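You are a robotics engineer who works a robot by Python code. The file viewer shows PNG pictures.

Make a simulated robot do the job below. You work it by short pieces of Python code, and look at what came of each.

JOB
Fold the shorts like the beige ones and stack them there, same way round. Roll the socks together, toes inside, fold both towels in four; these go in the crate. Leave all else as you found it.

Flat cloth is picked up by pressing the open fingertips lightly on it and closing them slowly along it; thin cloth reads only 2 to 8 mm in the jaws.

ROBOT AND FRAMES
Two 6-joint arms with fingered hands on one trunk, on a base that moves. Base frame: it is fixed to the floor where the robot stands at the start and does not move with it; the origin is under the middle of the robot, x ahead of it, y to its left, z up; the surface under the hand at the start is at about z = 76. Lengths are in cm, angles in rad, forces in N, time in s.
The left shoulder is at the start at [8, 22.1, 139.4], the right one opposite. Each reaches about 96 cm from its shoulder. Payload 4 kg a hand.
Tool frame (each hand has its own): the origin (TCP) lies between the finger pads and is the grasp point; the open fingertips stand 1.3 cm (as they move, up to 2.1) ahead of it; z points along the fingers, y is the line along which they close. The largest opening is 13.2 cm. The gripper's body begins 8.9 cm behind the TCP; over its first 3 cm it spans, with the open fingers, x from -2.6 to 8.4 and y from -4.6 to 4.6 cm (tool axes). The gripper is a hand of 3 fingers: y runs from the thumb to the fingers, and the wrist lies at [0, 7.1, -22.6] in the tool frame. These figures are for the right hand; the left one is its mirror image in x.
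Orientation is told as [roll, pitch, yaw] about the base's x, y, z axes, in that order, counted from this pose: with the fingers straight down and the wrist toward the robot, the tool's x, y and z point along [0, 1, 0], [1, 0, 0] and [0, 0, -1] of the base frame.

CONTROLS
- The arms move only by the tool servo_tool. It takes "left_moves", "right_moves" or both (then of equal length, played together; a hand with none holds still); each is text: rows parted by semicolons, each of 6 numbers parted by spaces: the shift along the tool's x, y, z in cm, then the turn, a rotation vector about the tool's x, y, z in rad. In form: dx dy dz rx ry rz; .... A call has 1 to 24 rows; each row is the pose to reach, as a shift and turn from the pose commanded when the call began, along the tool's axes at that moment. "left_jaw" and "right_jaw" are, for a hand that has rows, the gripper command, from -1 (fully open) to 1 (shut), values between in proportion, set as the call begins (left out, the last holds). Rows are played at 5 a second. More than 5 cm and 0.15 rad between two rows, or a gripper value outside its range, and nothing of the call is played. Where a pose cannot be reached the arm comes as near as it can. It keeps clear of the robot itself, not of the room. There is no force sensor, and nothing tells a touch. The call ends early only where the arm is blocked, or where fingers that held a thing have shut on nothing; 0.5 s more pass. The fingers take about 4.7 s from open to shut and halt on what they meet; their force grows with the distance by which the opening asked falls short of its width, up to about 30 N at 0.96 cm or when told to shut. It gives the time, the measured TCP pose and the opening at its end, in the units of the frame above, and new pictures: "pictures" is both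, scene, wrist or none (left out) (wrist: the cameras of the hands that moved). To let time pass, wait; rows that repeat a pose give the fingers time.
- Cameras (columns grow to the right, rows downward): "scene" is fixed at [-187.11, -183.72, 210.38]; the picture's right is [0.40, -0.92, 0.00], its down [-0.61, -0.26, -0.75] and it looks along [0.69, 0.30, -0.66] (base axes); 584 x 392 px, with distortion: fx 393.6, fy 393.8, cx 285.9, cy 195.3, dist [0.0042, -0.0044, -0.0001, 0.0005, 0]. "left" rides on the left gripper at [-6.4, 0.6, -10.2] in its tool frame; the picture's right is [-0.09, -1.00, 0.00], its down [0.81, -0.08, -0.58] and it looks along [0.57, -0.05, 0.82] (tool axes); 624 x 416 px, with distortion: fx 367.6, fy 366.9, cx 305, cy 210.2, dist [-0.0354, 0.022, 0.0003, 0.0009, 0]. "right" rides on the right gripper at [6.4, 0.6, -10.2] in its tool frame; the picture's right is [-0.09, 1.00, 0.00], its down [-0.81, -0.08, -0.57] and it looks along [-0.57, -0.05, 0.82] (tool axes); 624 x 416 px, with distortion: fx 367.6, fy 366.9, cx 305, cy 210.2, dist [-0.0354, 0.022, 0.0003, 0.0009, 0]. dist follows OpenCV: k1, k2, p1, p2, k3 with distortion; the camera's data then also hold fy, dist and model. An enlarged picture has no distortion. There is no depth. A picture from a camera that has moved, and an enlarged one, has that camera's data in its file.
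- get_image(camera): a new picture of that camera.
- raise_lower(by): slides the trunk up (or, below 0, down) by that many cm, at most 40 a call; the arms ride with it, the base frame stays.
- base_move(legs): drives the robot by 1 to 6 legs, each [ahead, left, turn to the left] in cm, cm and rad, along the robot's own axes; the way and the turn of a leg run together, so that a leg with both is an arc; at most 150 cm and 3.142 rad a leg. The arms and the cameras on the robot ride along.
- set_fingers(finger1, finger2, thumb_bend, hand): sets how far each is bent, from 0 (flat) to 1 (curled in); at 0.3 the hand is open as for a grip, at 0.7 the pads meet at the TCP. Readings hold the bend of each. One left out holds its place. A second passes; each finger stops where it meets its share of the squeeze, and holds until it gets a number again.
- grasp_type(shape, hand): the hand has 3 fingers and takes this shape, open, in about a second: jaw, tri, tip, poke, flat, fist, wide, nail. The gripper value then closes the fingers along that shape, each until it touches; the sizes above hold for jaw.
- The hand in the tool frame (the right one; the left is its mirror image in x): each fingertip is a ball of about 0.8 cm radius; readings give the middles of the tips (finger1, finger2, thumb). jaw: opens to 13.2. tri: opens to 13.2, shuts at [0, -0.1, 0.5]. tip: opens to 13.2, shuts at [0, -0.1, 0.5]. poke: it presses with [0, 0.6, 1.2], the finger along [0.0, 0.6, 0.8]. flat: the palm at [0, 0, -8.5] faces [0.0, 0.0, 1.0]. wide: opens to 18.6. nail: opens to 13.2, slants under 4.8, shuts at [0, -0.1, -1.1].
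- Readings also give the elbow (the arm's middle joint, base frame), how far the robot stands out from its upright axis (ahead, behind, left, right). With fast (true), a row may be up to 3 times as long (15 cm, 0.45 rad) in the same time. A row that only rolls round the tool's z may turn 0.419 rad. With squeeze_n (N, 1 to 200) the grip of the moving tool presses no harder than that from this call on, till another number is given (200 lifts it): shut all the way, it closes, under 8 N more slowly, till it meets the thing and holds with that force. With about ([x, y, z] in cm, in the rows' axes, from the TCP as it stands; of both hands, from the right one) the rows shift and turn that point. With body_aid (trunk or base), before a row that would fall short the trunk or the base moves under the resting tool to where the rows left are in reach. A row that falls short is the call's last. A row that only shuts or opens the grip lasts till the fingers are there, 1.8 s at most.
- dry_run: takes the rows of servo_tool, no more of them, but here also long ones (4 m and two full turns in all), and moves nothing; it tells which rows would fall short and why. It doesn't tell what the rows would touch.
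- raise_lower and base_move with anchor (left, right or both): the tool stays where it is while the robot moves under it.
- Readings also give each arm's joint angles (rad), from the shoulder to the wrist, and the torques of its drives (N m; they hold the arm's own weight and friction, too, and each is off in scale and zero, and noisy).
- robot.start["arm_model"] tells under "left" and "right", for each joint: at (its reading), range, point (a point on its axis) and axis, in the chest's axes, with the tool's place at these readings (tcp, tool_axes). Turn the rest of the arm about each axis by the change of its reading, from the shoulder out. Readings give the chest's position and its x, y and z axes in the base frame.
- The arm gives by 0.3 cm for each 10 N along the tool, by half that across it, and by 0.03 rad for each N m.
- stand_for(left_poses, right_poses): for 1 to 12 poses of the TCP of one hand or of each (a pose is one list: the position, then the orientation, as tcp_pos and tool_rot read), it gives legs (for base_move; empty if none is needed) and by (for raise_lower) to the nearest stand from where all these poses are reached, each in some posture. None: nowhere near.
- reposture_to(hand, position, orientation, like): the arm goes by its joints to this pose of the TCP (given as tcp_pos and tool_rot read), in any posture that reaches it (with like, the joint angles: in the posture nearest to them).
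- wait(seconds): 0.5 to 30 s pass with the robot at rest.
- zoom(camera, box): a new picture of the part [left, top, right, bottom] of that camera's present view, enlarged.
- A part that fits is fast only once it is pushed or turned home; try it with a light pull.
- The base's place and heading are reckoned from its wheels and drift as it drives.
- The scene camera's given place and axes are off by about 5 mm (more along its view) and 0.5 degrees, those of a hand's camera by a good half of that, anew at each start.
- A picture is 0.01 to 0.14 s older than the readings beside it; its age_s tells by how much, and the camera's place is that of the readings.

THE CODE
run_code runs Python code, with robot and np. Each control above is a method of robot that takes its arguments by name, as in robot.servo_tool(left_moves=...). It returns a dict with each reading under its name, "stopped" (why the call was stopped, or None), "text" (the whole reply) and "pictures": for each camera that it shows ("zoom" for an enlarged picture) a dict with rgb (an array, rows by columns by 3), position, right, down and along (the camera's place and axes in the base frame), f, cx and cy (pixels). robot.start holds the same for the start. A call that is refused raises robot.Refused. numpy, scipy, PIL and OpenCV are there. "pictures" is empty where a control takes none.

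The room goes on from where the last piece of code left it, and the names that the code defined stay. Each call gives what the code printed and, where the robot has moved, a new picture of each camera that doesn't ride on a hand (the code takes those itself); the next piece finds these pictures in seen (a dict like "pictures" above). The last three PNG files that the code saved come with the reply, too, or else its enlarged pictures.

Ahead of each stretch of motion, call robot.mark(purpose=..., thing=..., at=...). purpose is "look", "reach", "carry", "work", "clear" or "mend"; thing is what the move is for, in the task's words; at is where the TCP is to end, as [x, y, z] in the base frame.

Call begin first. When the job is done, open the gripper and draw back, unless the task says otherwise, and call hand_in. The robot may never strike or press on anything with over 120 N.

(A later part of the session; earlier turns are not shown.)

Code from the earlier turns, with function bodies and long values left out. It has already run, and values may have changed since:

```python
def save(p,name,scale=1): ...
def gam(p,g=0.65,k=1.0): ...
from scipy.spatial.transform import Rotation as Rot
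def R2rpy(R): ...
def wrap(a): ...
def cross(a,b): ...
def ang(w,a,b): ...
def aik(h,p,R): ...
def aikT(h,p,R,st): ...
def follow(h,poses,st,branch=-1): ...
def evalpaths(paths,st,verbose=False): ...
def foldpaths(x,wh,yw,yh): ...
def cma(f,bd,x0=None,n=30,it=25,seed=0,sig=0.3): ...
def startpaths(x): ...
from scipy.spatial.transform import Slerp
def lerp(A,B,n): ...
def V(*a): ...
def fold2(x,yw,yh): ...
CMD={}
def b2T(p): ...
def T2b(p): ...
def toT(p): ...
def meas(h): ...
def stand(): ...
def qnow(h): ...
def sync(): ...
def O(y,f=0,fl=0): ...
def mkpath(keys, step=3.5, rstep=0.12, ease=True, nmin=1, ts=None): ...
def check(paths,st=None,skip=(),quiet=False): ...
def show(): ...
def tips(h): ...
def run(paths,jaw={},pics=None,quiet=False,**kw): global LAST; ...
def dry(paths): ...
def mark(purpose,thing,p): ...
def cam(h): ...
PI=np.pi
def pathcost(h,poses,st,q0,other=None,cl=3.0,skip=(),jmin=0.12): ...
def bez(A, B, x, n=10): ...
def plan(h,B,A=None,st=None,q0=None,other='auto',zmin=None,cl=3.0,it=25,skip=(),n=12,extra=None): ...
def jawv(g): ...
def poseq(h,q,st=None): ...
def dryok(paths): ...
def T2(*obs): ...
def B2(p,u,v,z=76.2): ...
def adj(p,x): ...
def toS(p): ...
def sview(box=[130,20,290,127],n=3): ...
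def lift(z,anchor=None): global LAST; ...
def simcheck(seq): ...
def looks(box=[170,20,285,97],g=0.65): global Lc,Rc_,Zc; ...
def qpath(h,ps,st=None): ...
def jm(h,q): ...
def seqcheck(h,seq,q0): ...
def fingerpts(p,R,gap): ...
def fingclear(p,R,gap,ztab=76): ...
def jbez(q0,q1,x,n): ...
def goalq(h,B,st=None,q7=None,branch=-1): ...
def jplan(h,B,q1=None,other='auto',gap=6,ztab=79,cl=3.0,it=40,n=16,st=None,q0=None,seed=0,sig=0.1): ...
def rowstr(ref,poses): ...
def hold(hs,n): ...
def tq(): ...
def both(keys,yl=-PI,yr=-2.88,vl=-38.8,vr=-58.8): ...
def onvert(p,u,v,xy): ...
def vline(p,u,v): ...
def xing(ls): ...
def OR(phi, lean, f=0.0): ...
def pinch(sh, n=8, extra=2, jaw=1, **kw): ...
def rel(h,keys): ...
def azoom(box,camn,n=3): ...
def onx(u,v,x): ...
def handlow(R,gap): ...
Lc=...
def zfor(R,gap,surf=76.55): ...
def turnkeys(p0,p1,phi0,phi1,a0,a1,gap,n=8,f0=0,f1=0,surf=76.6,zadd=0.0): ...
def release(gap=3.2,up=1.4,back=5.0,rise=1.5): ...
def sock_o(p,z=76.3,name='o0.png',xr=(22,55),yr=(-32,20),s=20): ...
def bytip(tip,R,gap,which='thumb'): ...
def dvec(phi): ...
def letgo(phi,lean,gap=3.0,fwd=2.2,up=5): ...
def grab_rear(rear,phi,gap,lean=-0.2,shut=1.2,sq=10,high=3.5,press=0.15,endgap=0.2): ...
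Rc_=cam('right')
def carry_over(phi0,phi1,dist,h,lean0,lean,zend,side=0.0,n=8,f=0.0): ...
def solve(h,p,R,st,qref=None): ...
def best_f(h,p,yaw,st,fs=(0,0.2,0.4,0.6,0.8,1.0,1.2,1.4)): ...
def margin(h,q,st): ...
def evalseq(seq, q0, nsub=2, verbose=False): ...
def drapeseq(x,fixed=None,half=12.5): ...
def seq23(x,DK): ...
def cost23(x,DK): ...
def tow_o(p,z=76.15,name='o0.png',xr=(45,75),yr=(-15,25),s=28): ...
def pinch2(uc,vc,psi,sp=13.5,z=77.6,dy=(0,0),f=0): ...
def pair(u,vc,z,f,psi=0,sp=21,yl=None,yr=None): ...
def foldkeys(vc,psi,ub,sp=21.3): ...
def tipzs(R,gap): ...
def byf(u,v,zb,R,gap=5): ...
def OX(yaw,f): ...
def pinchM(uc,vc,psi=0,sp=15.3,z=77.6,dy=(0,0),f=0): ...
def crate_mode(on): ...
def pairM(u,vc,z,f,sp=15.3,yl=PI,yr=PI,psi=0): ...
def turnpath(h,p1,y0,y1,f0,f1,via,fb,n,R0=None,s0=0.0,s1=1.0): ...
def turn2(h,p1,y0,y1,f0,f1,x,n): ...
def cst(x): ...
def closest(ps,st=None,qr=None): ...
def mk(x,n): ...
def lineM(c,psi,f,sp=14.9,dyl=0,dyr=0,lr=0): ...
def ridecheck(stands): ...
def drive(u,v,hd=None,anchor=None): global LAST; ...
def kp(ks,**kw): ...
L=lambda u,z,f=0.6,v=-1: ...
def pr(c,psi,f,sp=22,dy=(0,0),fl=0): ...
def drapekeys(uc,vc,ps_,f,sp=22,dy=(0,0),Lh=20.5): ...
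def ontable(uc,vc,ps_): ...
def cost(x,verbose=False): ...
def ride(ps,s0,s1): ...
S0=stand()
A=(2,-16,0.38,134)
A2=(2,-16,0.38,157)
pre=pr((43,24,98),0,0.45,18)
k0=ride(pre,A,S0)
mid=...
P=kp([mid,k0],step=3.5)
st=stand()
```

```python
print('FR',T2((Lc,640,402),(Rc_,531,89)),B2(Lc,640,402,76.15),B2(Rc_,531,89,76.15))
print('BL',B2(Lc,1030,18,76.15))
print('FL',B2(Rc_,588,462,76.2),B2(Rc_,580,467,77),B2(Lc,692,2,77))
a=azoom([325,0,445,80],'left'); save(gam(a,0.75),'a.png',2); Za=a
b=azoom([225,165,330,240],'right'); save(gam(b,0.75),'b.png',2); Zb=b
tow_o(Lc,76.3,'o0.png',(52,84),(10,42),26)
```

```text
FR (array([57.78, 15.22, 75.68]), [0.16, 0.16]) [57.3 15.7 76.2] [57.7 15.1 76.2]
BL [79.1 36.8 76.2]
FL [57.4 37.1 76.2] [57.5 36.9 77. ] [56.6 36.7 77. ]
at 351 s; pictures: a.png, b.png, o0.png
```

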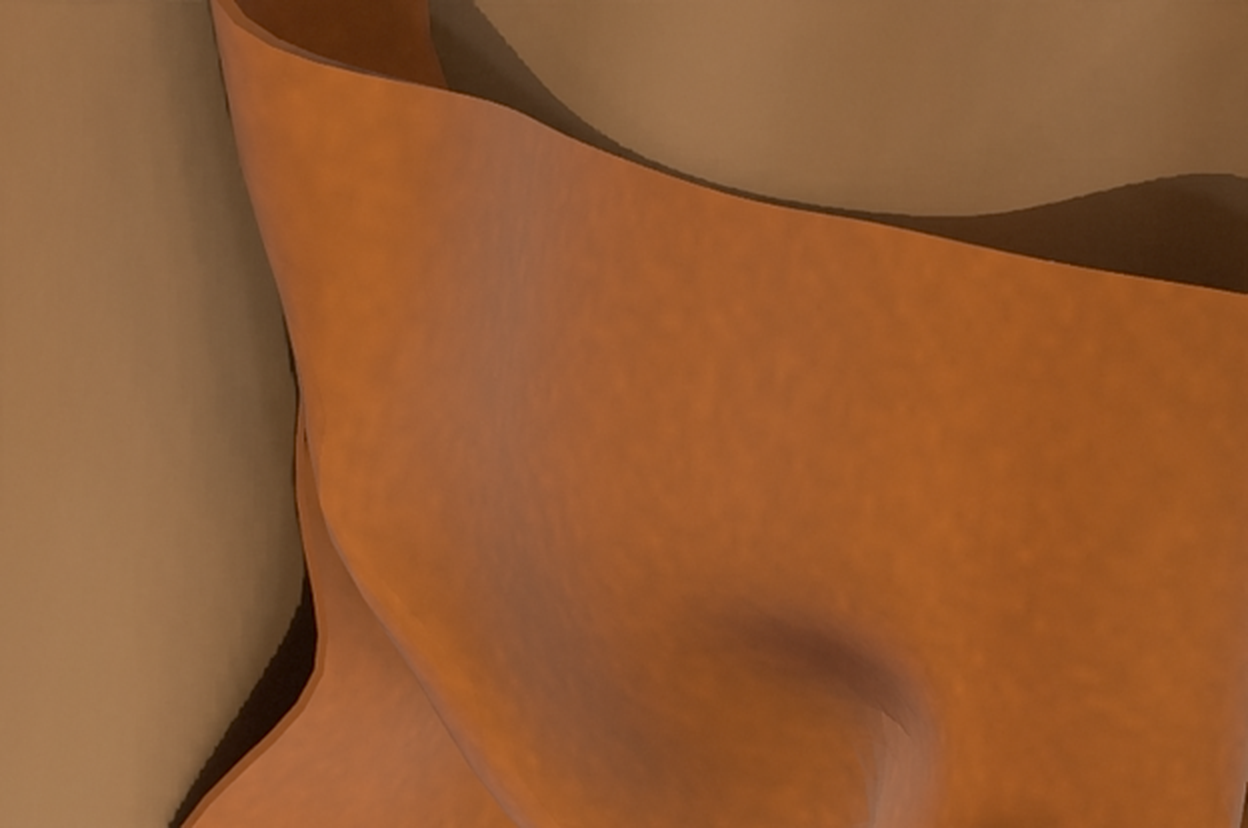

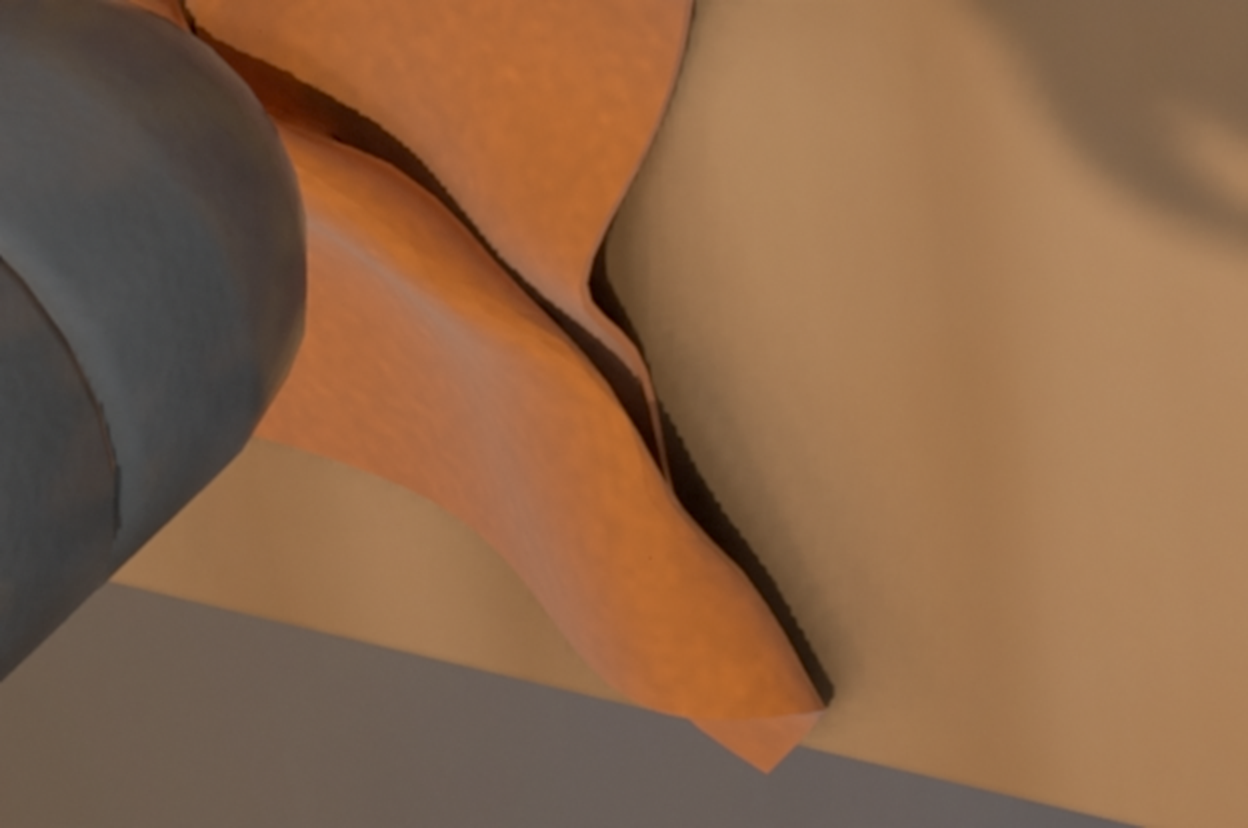

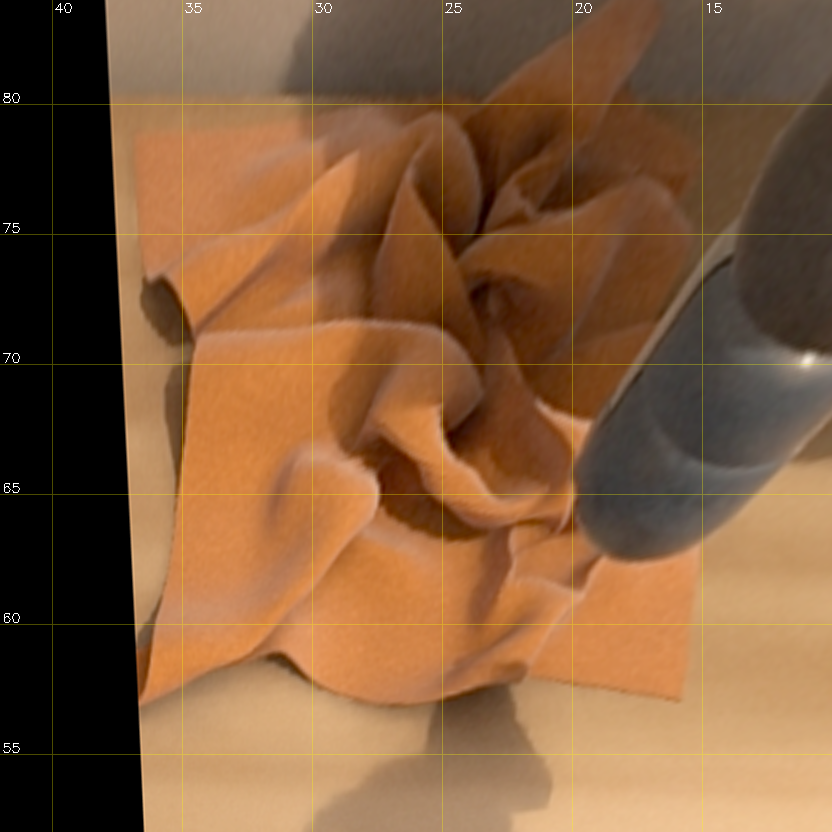

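```python
ks={'left':[(V(48,35,91),O(PI,0.33)),(V(55,35.5,86),O(PI,0.15))],
    'right':[(V(50,16.5,87),O(PI-0.05,0.33)),(V(59.3,17.2,81),O(PI-0.1,0.12))]}
P=mkpath(ks,step=3.0); check(P)
if dryok(P):
    mark('reach','orange towel',P['right'][-1][0]); run(P,jaw={'right':jawv(2.8),'left':jawv(3.0)})
looks([110,0,235,100],0.75); OR2=(Lc,Rc_)
tow_o(Rc_,76.15,'z.png',(52,72),(10,30),40)
```

```text
n 8 {'left': "jm 0.46@0 env (8.3, ('lampA', 0))@0 dq 0.11 qend [0.19, 0.39, 1.48, 0.46, -1.15, 2.54]", 'right': "jm 0.40@0 env (2.2, ('shelf', 14))@7 dq 0.14 qend [-0.64, 0.67, 0.87, -0.76, -1.22, -1.87]"} armarm 6.1@1
left [55.09 35.53 85.96] err [ 0.09  0.03 -0.04] [-0.002 -0.004 -0.004] gap 3.12 tipsZ [84.29 84.3  85.11]
right [59.3  17.23 80.83] err [ 0.    0.03 -0.17] [0.    0.002 0.001] gap 2.76 tipsZ [79.27 79.28 79.94]
stand [  2.128 -15.963   0.38  134.03 ] t 353.9 stopped None
at 354 s; pictures: scene, l.png, r.png, z.png
```

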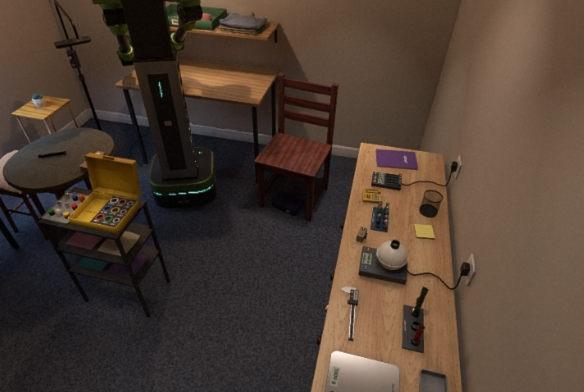

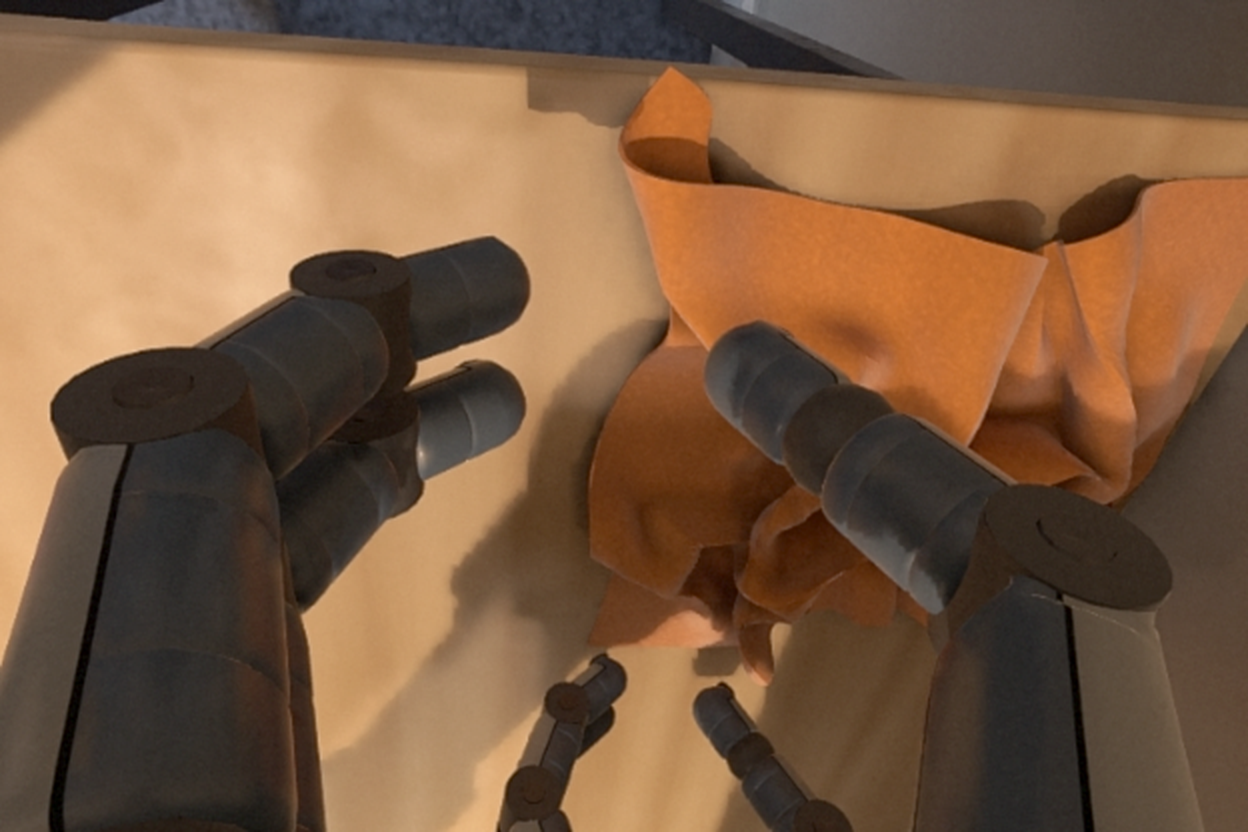

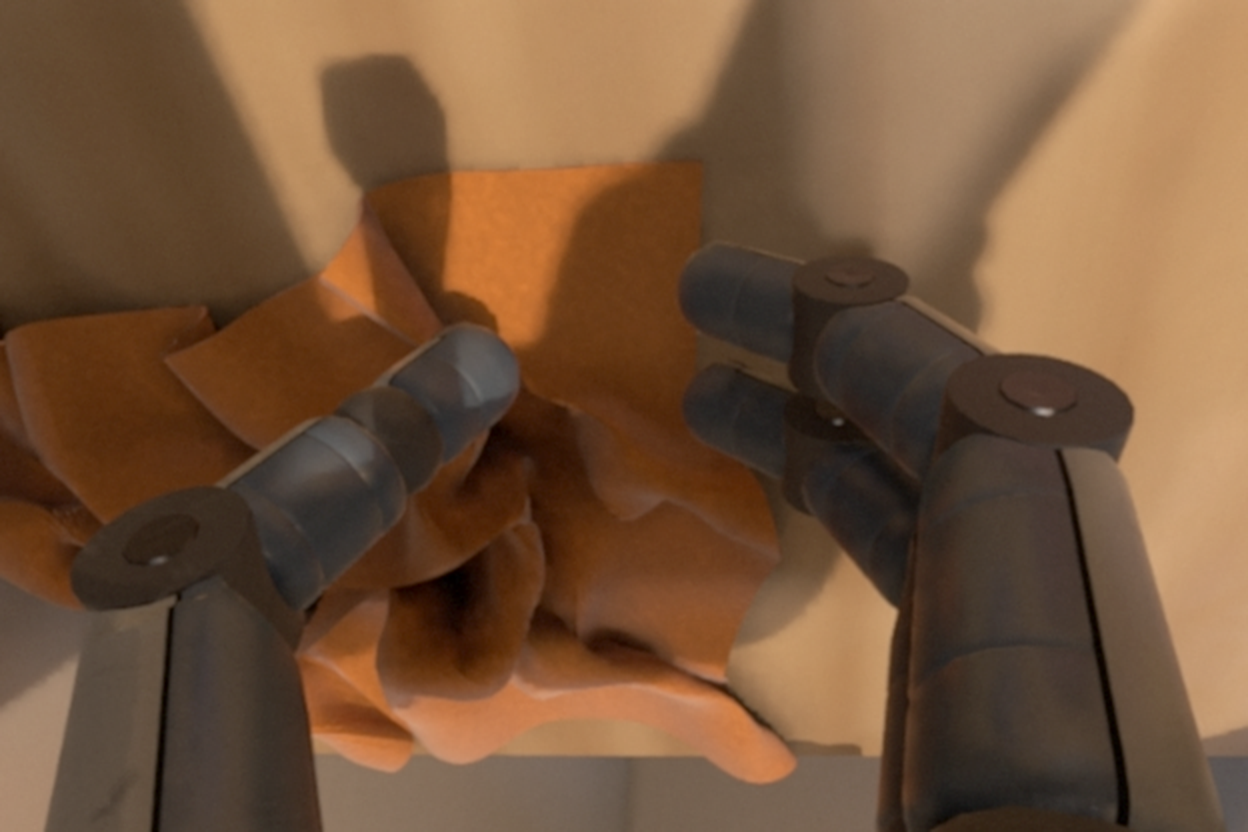

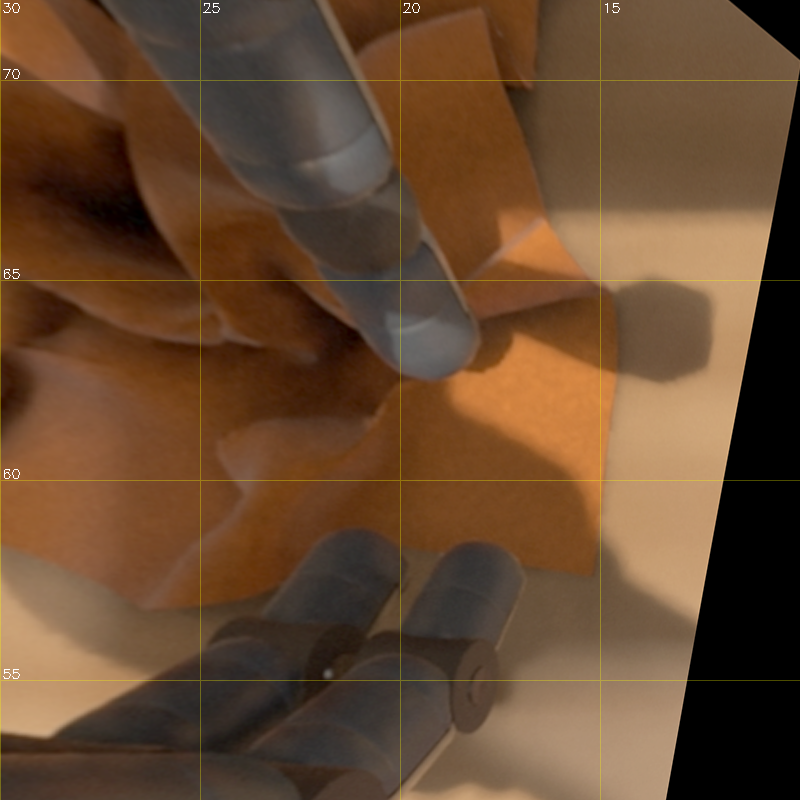

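```python
Rr=O(PI-0.1,0.0)
P=mkpath({'right':[(V(60.5,17.0,79.2),O(PI-0.1,0.03)),(V(60.75,16.95,77.55),Rr)]},step=1.2); check(P)
if dryok(P):
    mark('reach','orange towel',P['right'][-1][0]); run(P)
print(np.round(tips('right'),2))
Rc_=cam('right'); save(gam(Rc_,0.7),'r.png',2)
```

```text
n 3 {'right': "jm 0.51@2 env (2.0, ('brL2', 14))@0 dq 0.12 qend [-0.58, 0.81, 0.55, -0.69, -1.08, -1.84]"} armarm 9.1@2
left [55.04 35.49 85.91] err [ 0.04 -0.01 -0.09] [-0.002 -0.004 -0.004] gap 3.12 tipsZ [84.24 84.25 85.06]
right [60.84 17.01 77.57] err [0.09 0.06 0.02] [-0.005 -0.001  0.001] gap 2.78 tipsZ [76.27 76.26 76.41]
stand [  2.116 -15.971   0.38  134.04 ] t 355.0 stopped None
[[58.56 15.96 77.07]
 [58.71 18.46 77.06]
 [63.16 16.77 77.21]]
at 355 s; pictures: scene, r.png
```

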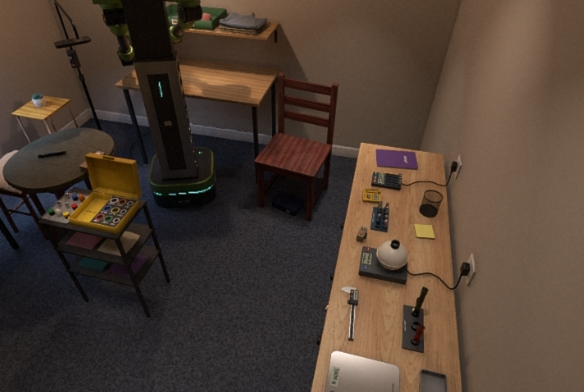

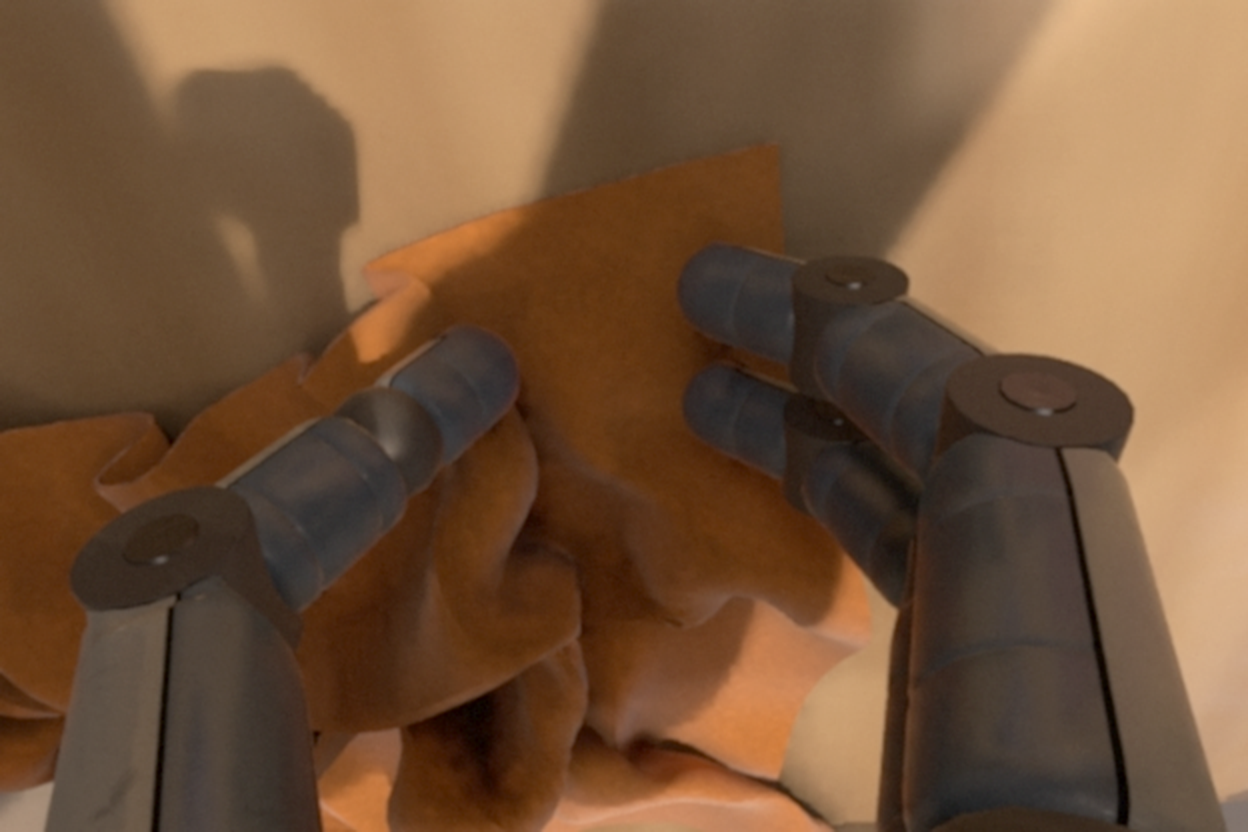

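```python
P=mkpath({'right':[(V(60.2,16.95,79.0),Rr),(V(59.4,16.95,78.7),Rr),(V(59.9,16.95,78.0),Rr),(V(60.3,16.95,77.55),Rr)]},step=0.8); check(P)
if dryok(P):
    mark('reach','orange towel',P['right'][-1][0]); run(P,jaw={'right':jawv(2.3)})
print(np.round(tips('right'),2))
Rc_=cam('right'); save(gam(Rc_,0.7),'r.png',2)
```

```text
n 1 {'right': "jm 0.55@0 env (3.1, ('brL2', 14))@0 dq 0.02 qend [-0.59, 0.79, 0.58, -0.68, -1.1, -1.84]"} armarm 9.1@0
left [55.04 35.49 85.92] err [ 0.04 -0.01 -0.08] [-0.002 -0.004 -0.004] gap 3.12 tipsZ [84.25 84.26 85.07]
right [60.38 16.96 77.47] err [ 0.08  0.01 -0.08] [-0.003 -0.002  0.001] gap 2.24 tipsZ [76.11 76.18 76.39]
stand [  2.094 -15.988   0.38  134.03 ] t 356.0 stopped None
[[58.5  16.02 76.91]
 [58.67 18.26 76.98]
 [62.14 16.81 77.19]]
at 356 s; pictures: scene, r.png
```

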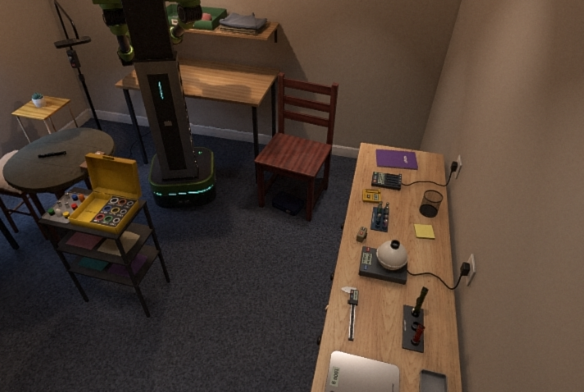

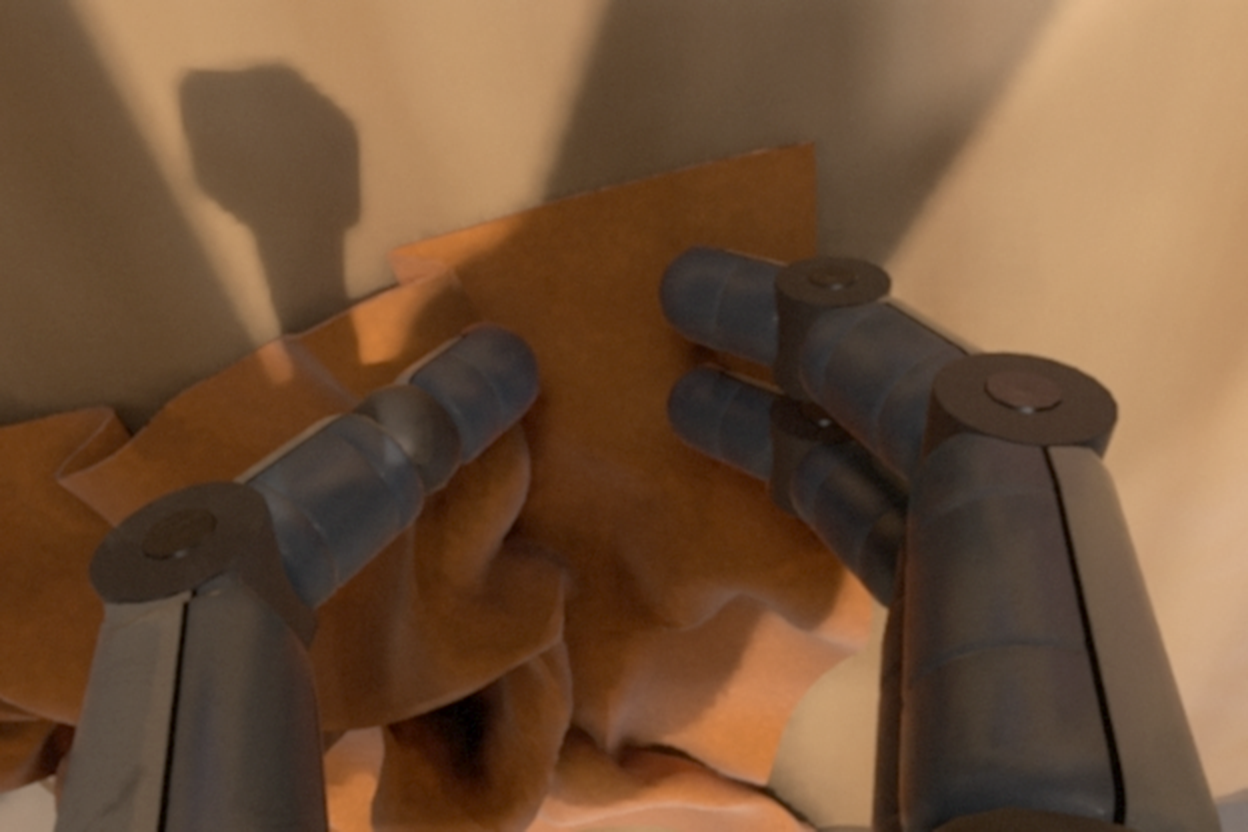

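```python
print('fold pts',np.round(B2(Rc_,455,270,76.8),1),np.round(B2(Rc_,527,440,77),1),'corner',np.round(B2(Rc_,813,143,76.15),1))
rows=[(60.3,78.4),(59.9,79.1),(59.2,78.9),(59.0,78.2),(59.4,77.95),(59.9,77.85),(60.2,77.55)]
P={'right':[(V(u,16.95,z),Rr) for u,z in rows]}; check(P)
if dryok(P):
    mark('mend','orange towel',P['right'][-1][0]); run(P)
print(np.round(tips('right'),2))
Rc_=cam('right'); save(gam(Rc_,0.7),'r.png',2)
```

```text
fold pts [62.5 14.8 76.8] [62.1 18.2 77. ] corner [56.7 14.1 76.2]
n 7 {'right': "jm 0.55@6 env (1.8, ('brL2', 14))@1 dq 0.06 qend [-0.59, 0.79, 0.59, -0.68, -1.1, -1.84]"} armarm 9.1@6
left [55.03 35.48 85.9 ] err [ 0.03 -0.02 -0.1 ] [-0.002 -0.004 -0.004] gap 3.12 tipsZ [84.23 84.24 85.05]
right [60.22 16.99 77.47] err [ 0.02  0.04 -0.08] [-0.003  0.     0.001] gap 2.39 tipsZ [76.18 76.15 76.24]
stand [  2.092 -15.998   0.38  134.03 ] t 358.3 stopped None
[[58.14 15.94 76.98]
 [58.49 18.39 76.95]
 [62.24 16.8  77.04]]
at 358 s; pictures: scene, r.png
```

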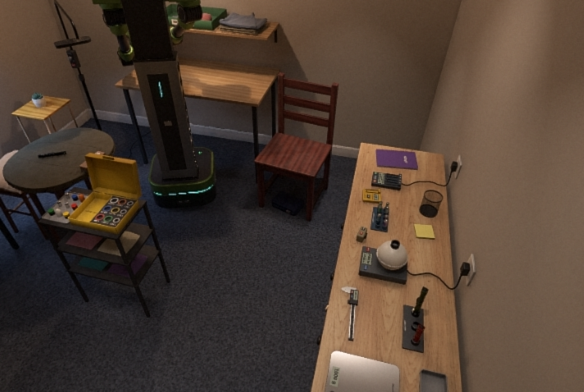

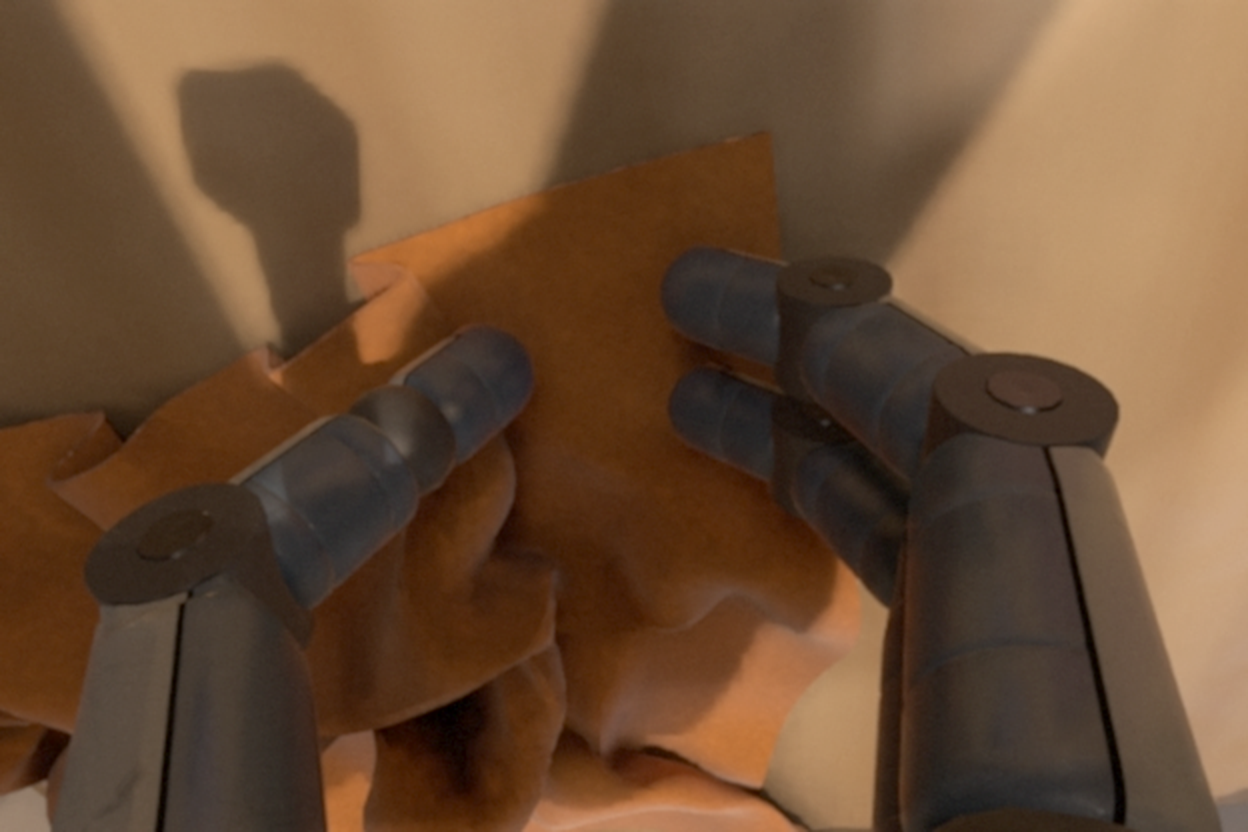

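```python
print('corner',np.round(B2(Rc_,770,130,76.15),1))
P={'right':[(V(60.2,16.95,77.45),Rr)]*5}
mark('work','orange towel',P['right'][-1][0]); run(P,jaw={'right':0.97},squeeze_n=12)
print(np.round(tips('right'),2))
Rc_=cam('right'); save(gam(Rc_,0.7),'r.png',2)
```

```text
corner [57.1 13.8 76.2]
left [55.04 35.49 85.9 ] err [ 0.04 -0.01 -0.1 ] [-0.002 -0.004 -0.004] gap 3.12 tipsZ [84.23 84.24 85.05]
right [60.33 17.1  77.52] err [0.13 0.15 0.07] [-0.005 -0.001  0.001] gap 0.0 tipsZ [76.13 76.2  76.18]
stand [  2.072 -15.995   0.38  134.03 ] t 361.3 stopped None
[[59.51 15.99 76.93]
 [60.29 18.26 77.  ]
 [60.79 17.06 76.98]]
at 361 s; pictures: scene, r.png
```

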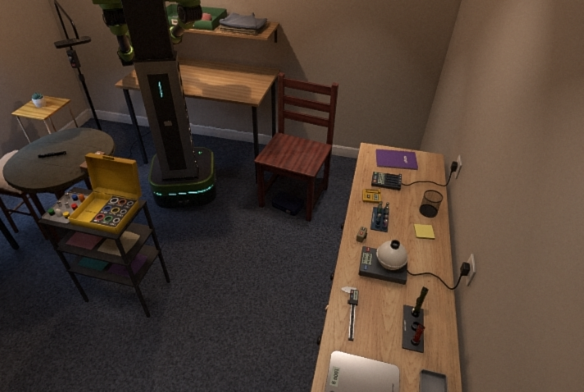

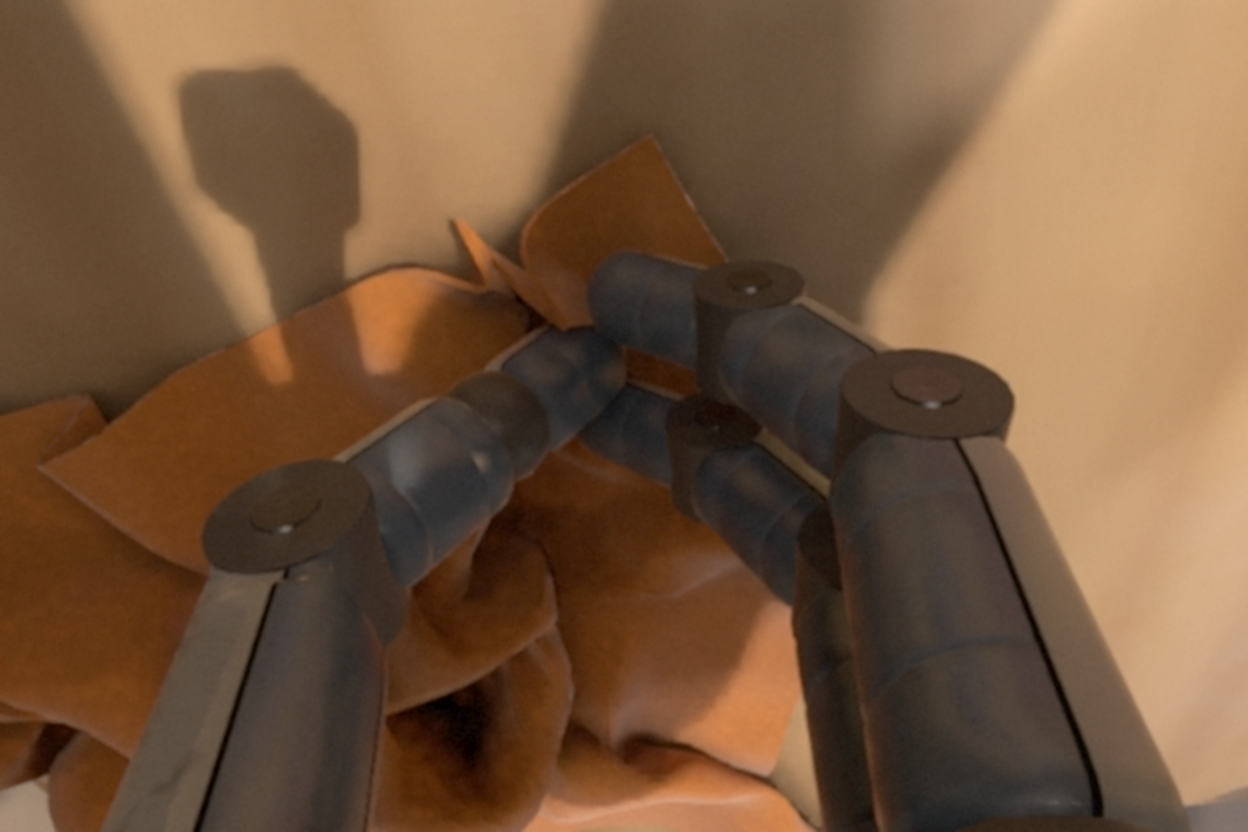

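```python
P=mkpath({'right':[(V(59.5,16.8,79.3),O(PI-0.1,0.05)),(V(55,15.3,80.5),O(PI-0.05,0.1)),(V(50.5,13.8,80.5),O(PI+0.05,0.1))]},step=1.5,nmin=6); check(P)
if dryok(P):
    mark('work','orange towel',P['right'][-1][0]); run(P)
looks([110,0,235,100],0.7)
```

```text
n 9 {'right': "jm 0.65@0 env (2.6, ('brL2', 14))@1 dq 0.11 qend [-0.73, 0.4, 1.32, -0.7, -1.33, -2.05]"} armarm 8.7@8
left [55.09 35.51 85.91] err [ 0.09  0.01 -0.09] [-0.002 -0.004 -0.004] gap 3.12 tipsZ [84.24 84.25 85.06]
right [50.5  13.74 80.37] err [-0.   -0.06 -0.13] [-0.004 -0.003 -0.002] gap 0.0 tipsZ [78.94 79.04 79.2 ]
stand [  2.102 -16.      0.38  134.03 ] t 363.9 stopped None
at 364 s; pictures: scene, l.png, r.png, z.png
```

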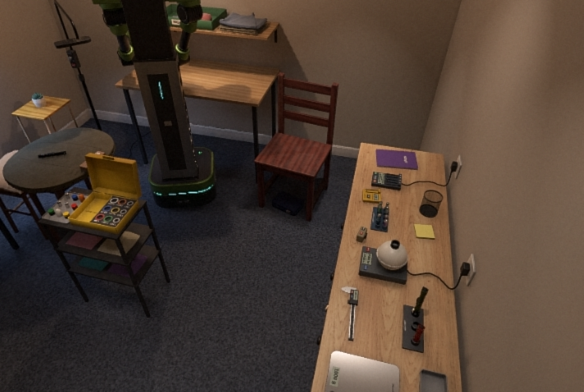

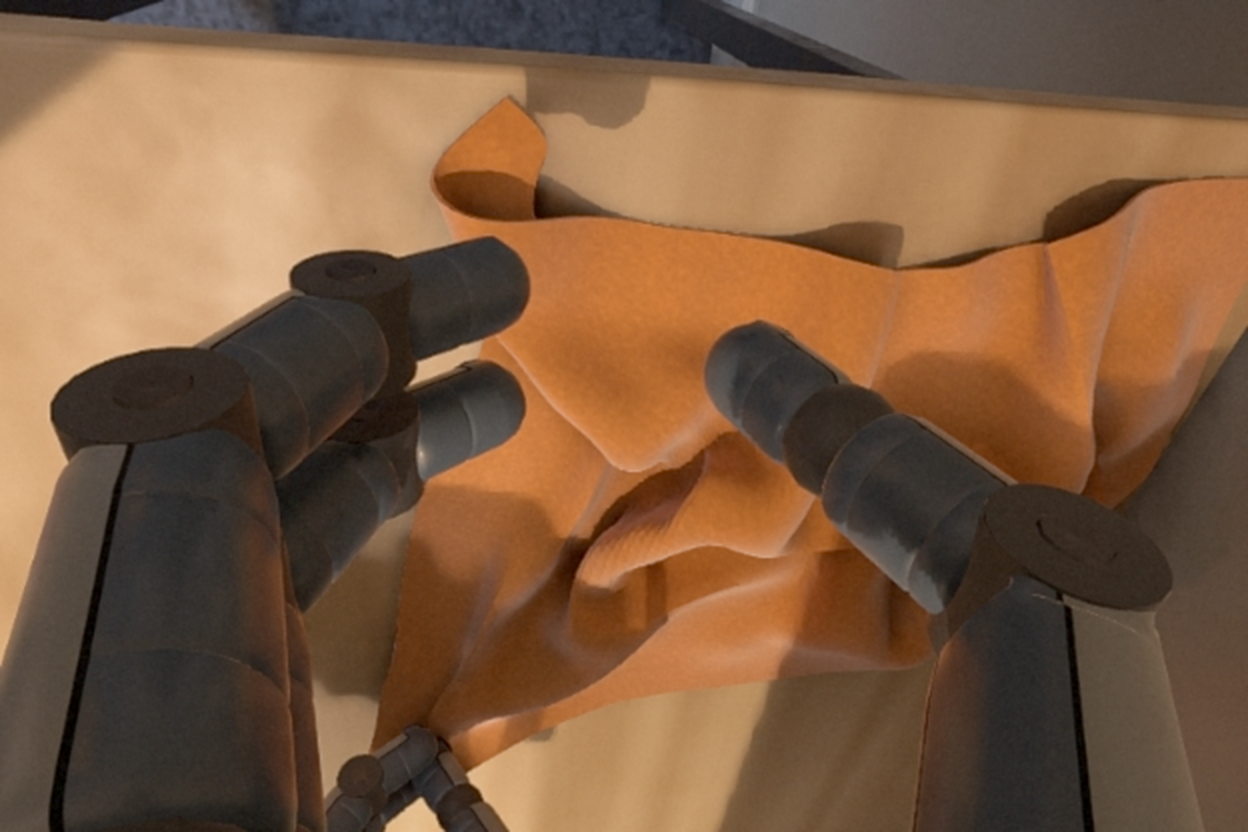

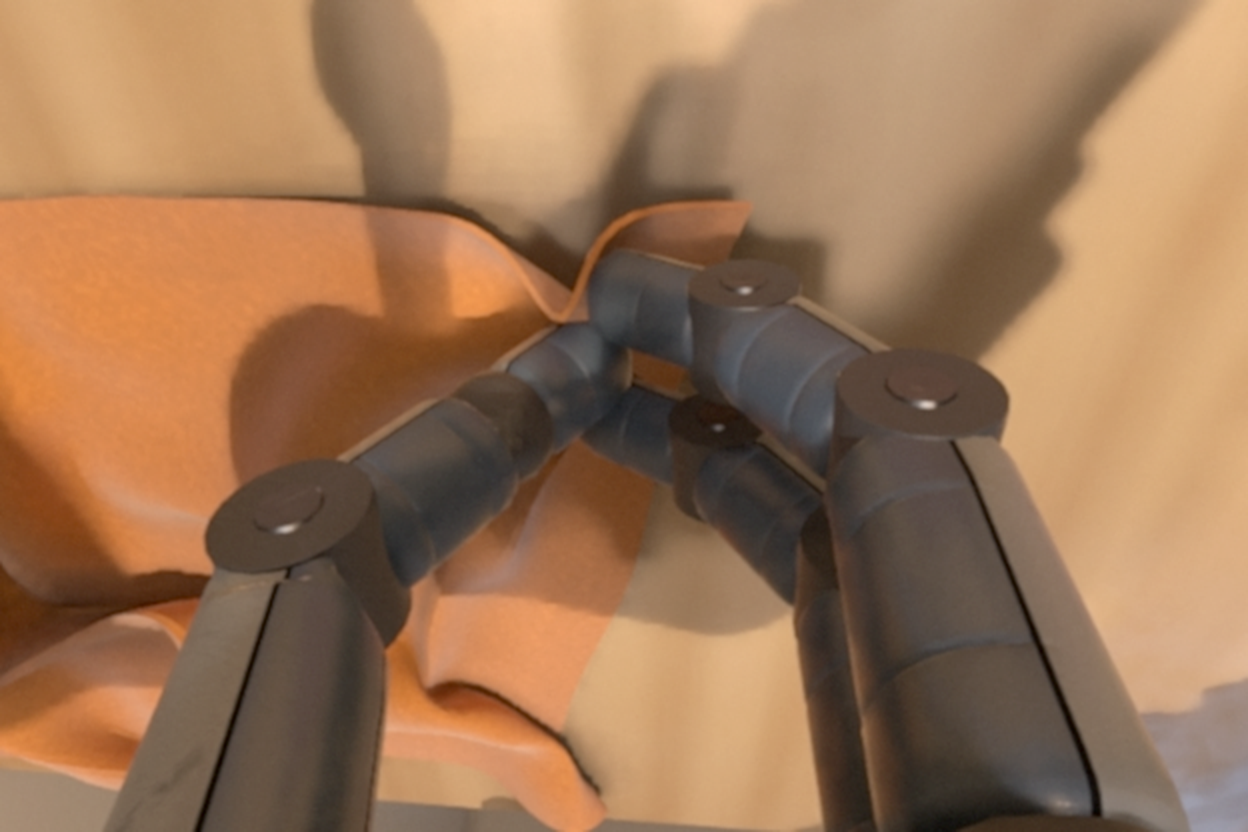

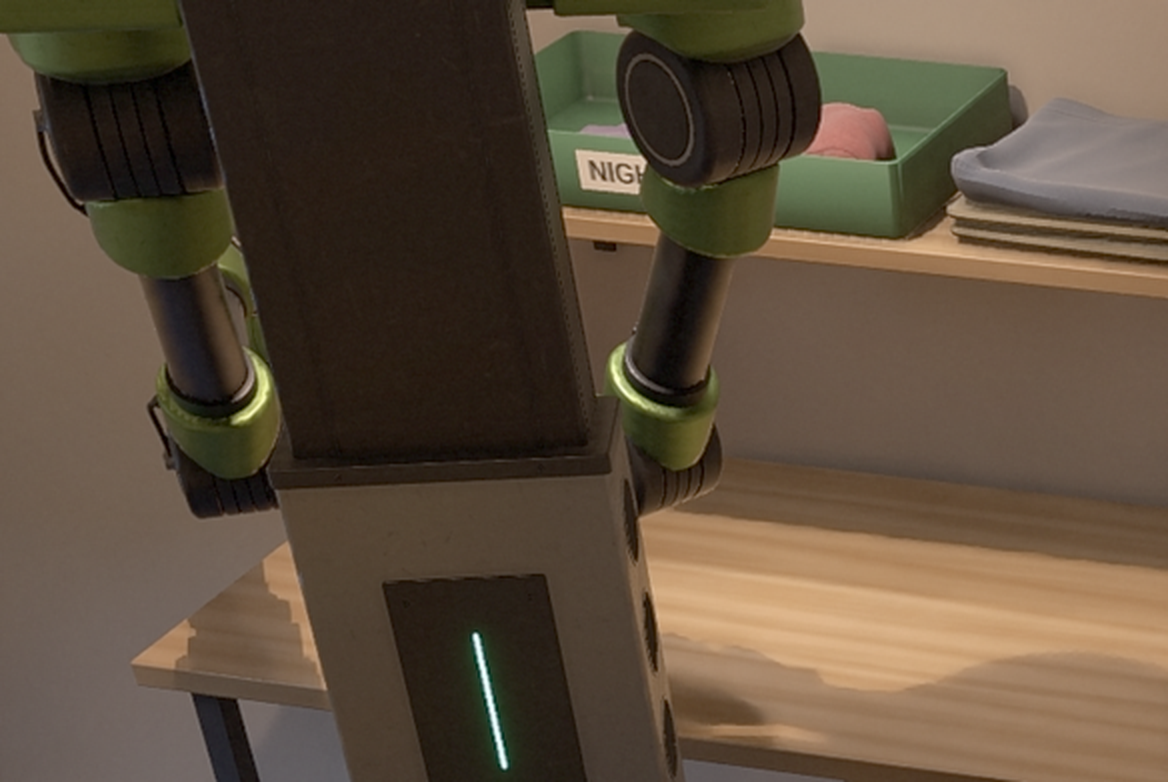

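```python
OR3=(Lc,Rc_)
for n,(u,v) in {'tip':(510,97),'B1':(547,145),'B2':(537,215),'loop':(432,180),'top1':(470,215),'top2':(600,217),'top3':(780,240),'edge4':(900,268),'fold a':(497,338),'apex':(625,468),'front1':(485,340),'front2':(415,500),'front3':(375,740),'BL':(1240,178)}.items():
    print(n,[np.round(B2(Lc,u,v,z),1).tolist() for z in(76.15,77.3,78.5)])
print(T2((Lc,432,180),(Rc_,605,812)),T2((Lc,625,468),(Rc_,430,690)),T2((Lc,497,338),(Rc_,565,738)))
print('R corner',B2(Rc_,750,205,78.3))
a=azoom([190,30,340,150],'left'); save(gam(a,0.7),'a.png',2)
b=azoom([200,320,340,416],'right'); save(gam(b,0.7),'b.png',2)
```

```text
tip [[53.8, 37.8, 76.2], [53.7, 38.0, 77.3], [53.7, 38.3, 78.5]]
B1 [[54.8, 36.7, 76.2], [54.7, 37.0, 77.3], [54.5, 37.3, 78.5]]
B2 [[54.6, 34.8, 76.2], [54.5, 35.2, 77.3], [54.4, 35.6, 78.5]]
loop [[51.8, 35.6, 76.2], [51.8, 36.0, 77.3], [51.9, 36.4, 78.5]]
top1 [[52.7, 34.7, 76.2], [52.8, 35.1, 77.3], [52.8, 35.6, 78.5]]
top2 [[56.3, 34.8, 76.2], [56.1, 35.2, 77.3], [55.9, 35.6, 78.5]]
top3 [[61.8, 34.3, 76.2], [61.3, 34.7, 77.3], [60.7, 35.2, 78.5]]
edge4 [[66.0, 33.5, 76.2], [65.2, 34.0, 77.3], [64.4, 34.5, 78.5]]
fold a [[53.5, 30.9, 76.2], [53.5, 31.5, 77.3], [53.4, 32.2, 78.5]]
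apex [[58.0, 25.7, 76.2], [57.7, 26.6, 77.3], [57.4, 27.6, 78.5]]
front1 [[53.1, 30.8, 76.2], [53.1, 31.5, 77.3], [53.1, 32.2, 78.5]]
front2 [[50.7, 24.5, 76.2], [50.8, 25.5, 77.3], [50.9, 26.6, 78.5]]
front3 [[47.9, 10.0, 76.2], [48.2, 11.9, 77.3], [48.5, 13.8, 78.5]]
BL [[76.6, 36.8, 76.2], [75.2, 37.1, 77.3], [73.8, 37.4, 78.5]]
(array([51.91, 35.68, 76.32]), [0.12, 0.12]) (array([57.3 , 26.89, 77.46]), [0.33, 0.33]) (array([53.36, 30.96, 76.21]), [0.13, 0.13])
R corner [48.2 11.4 78.3]
at 364 s; pictures: a.png, b.png
```

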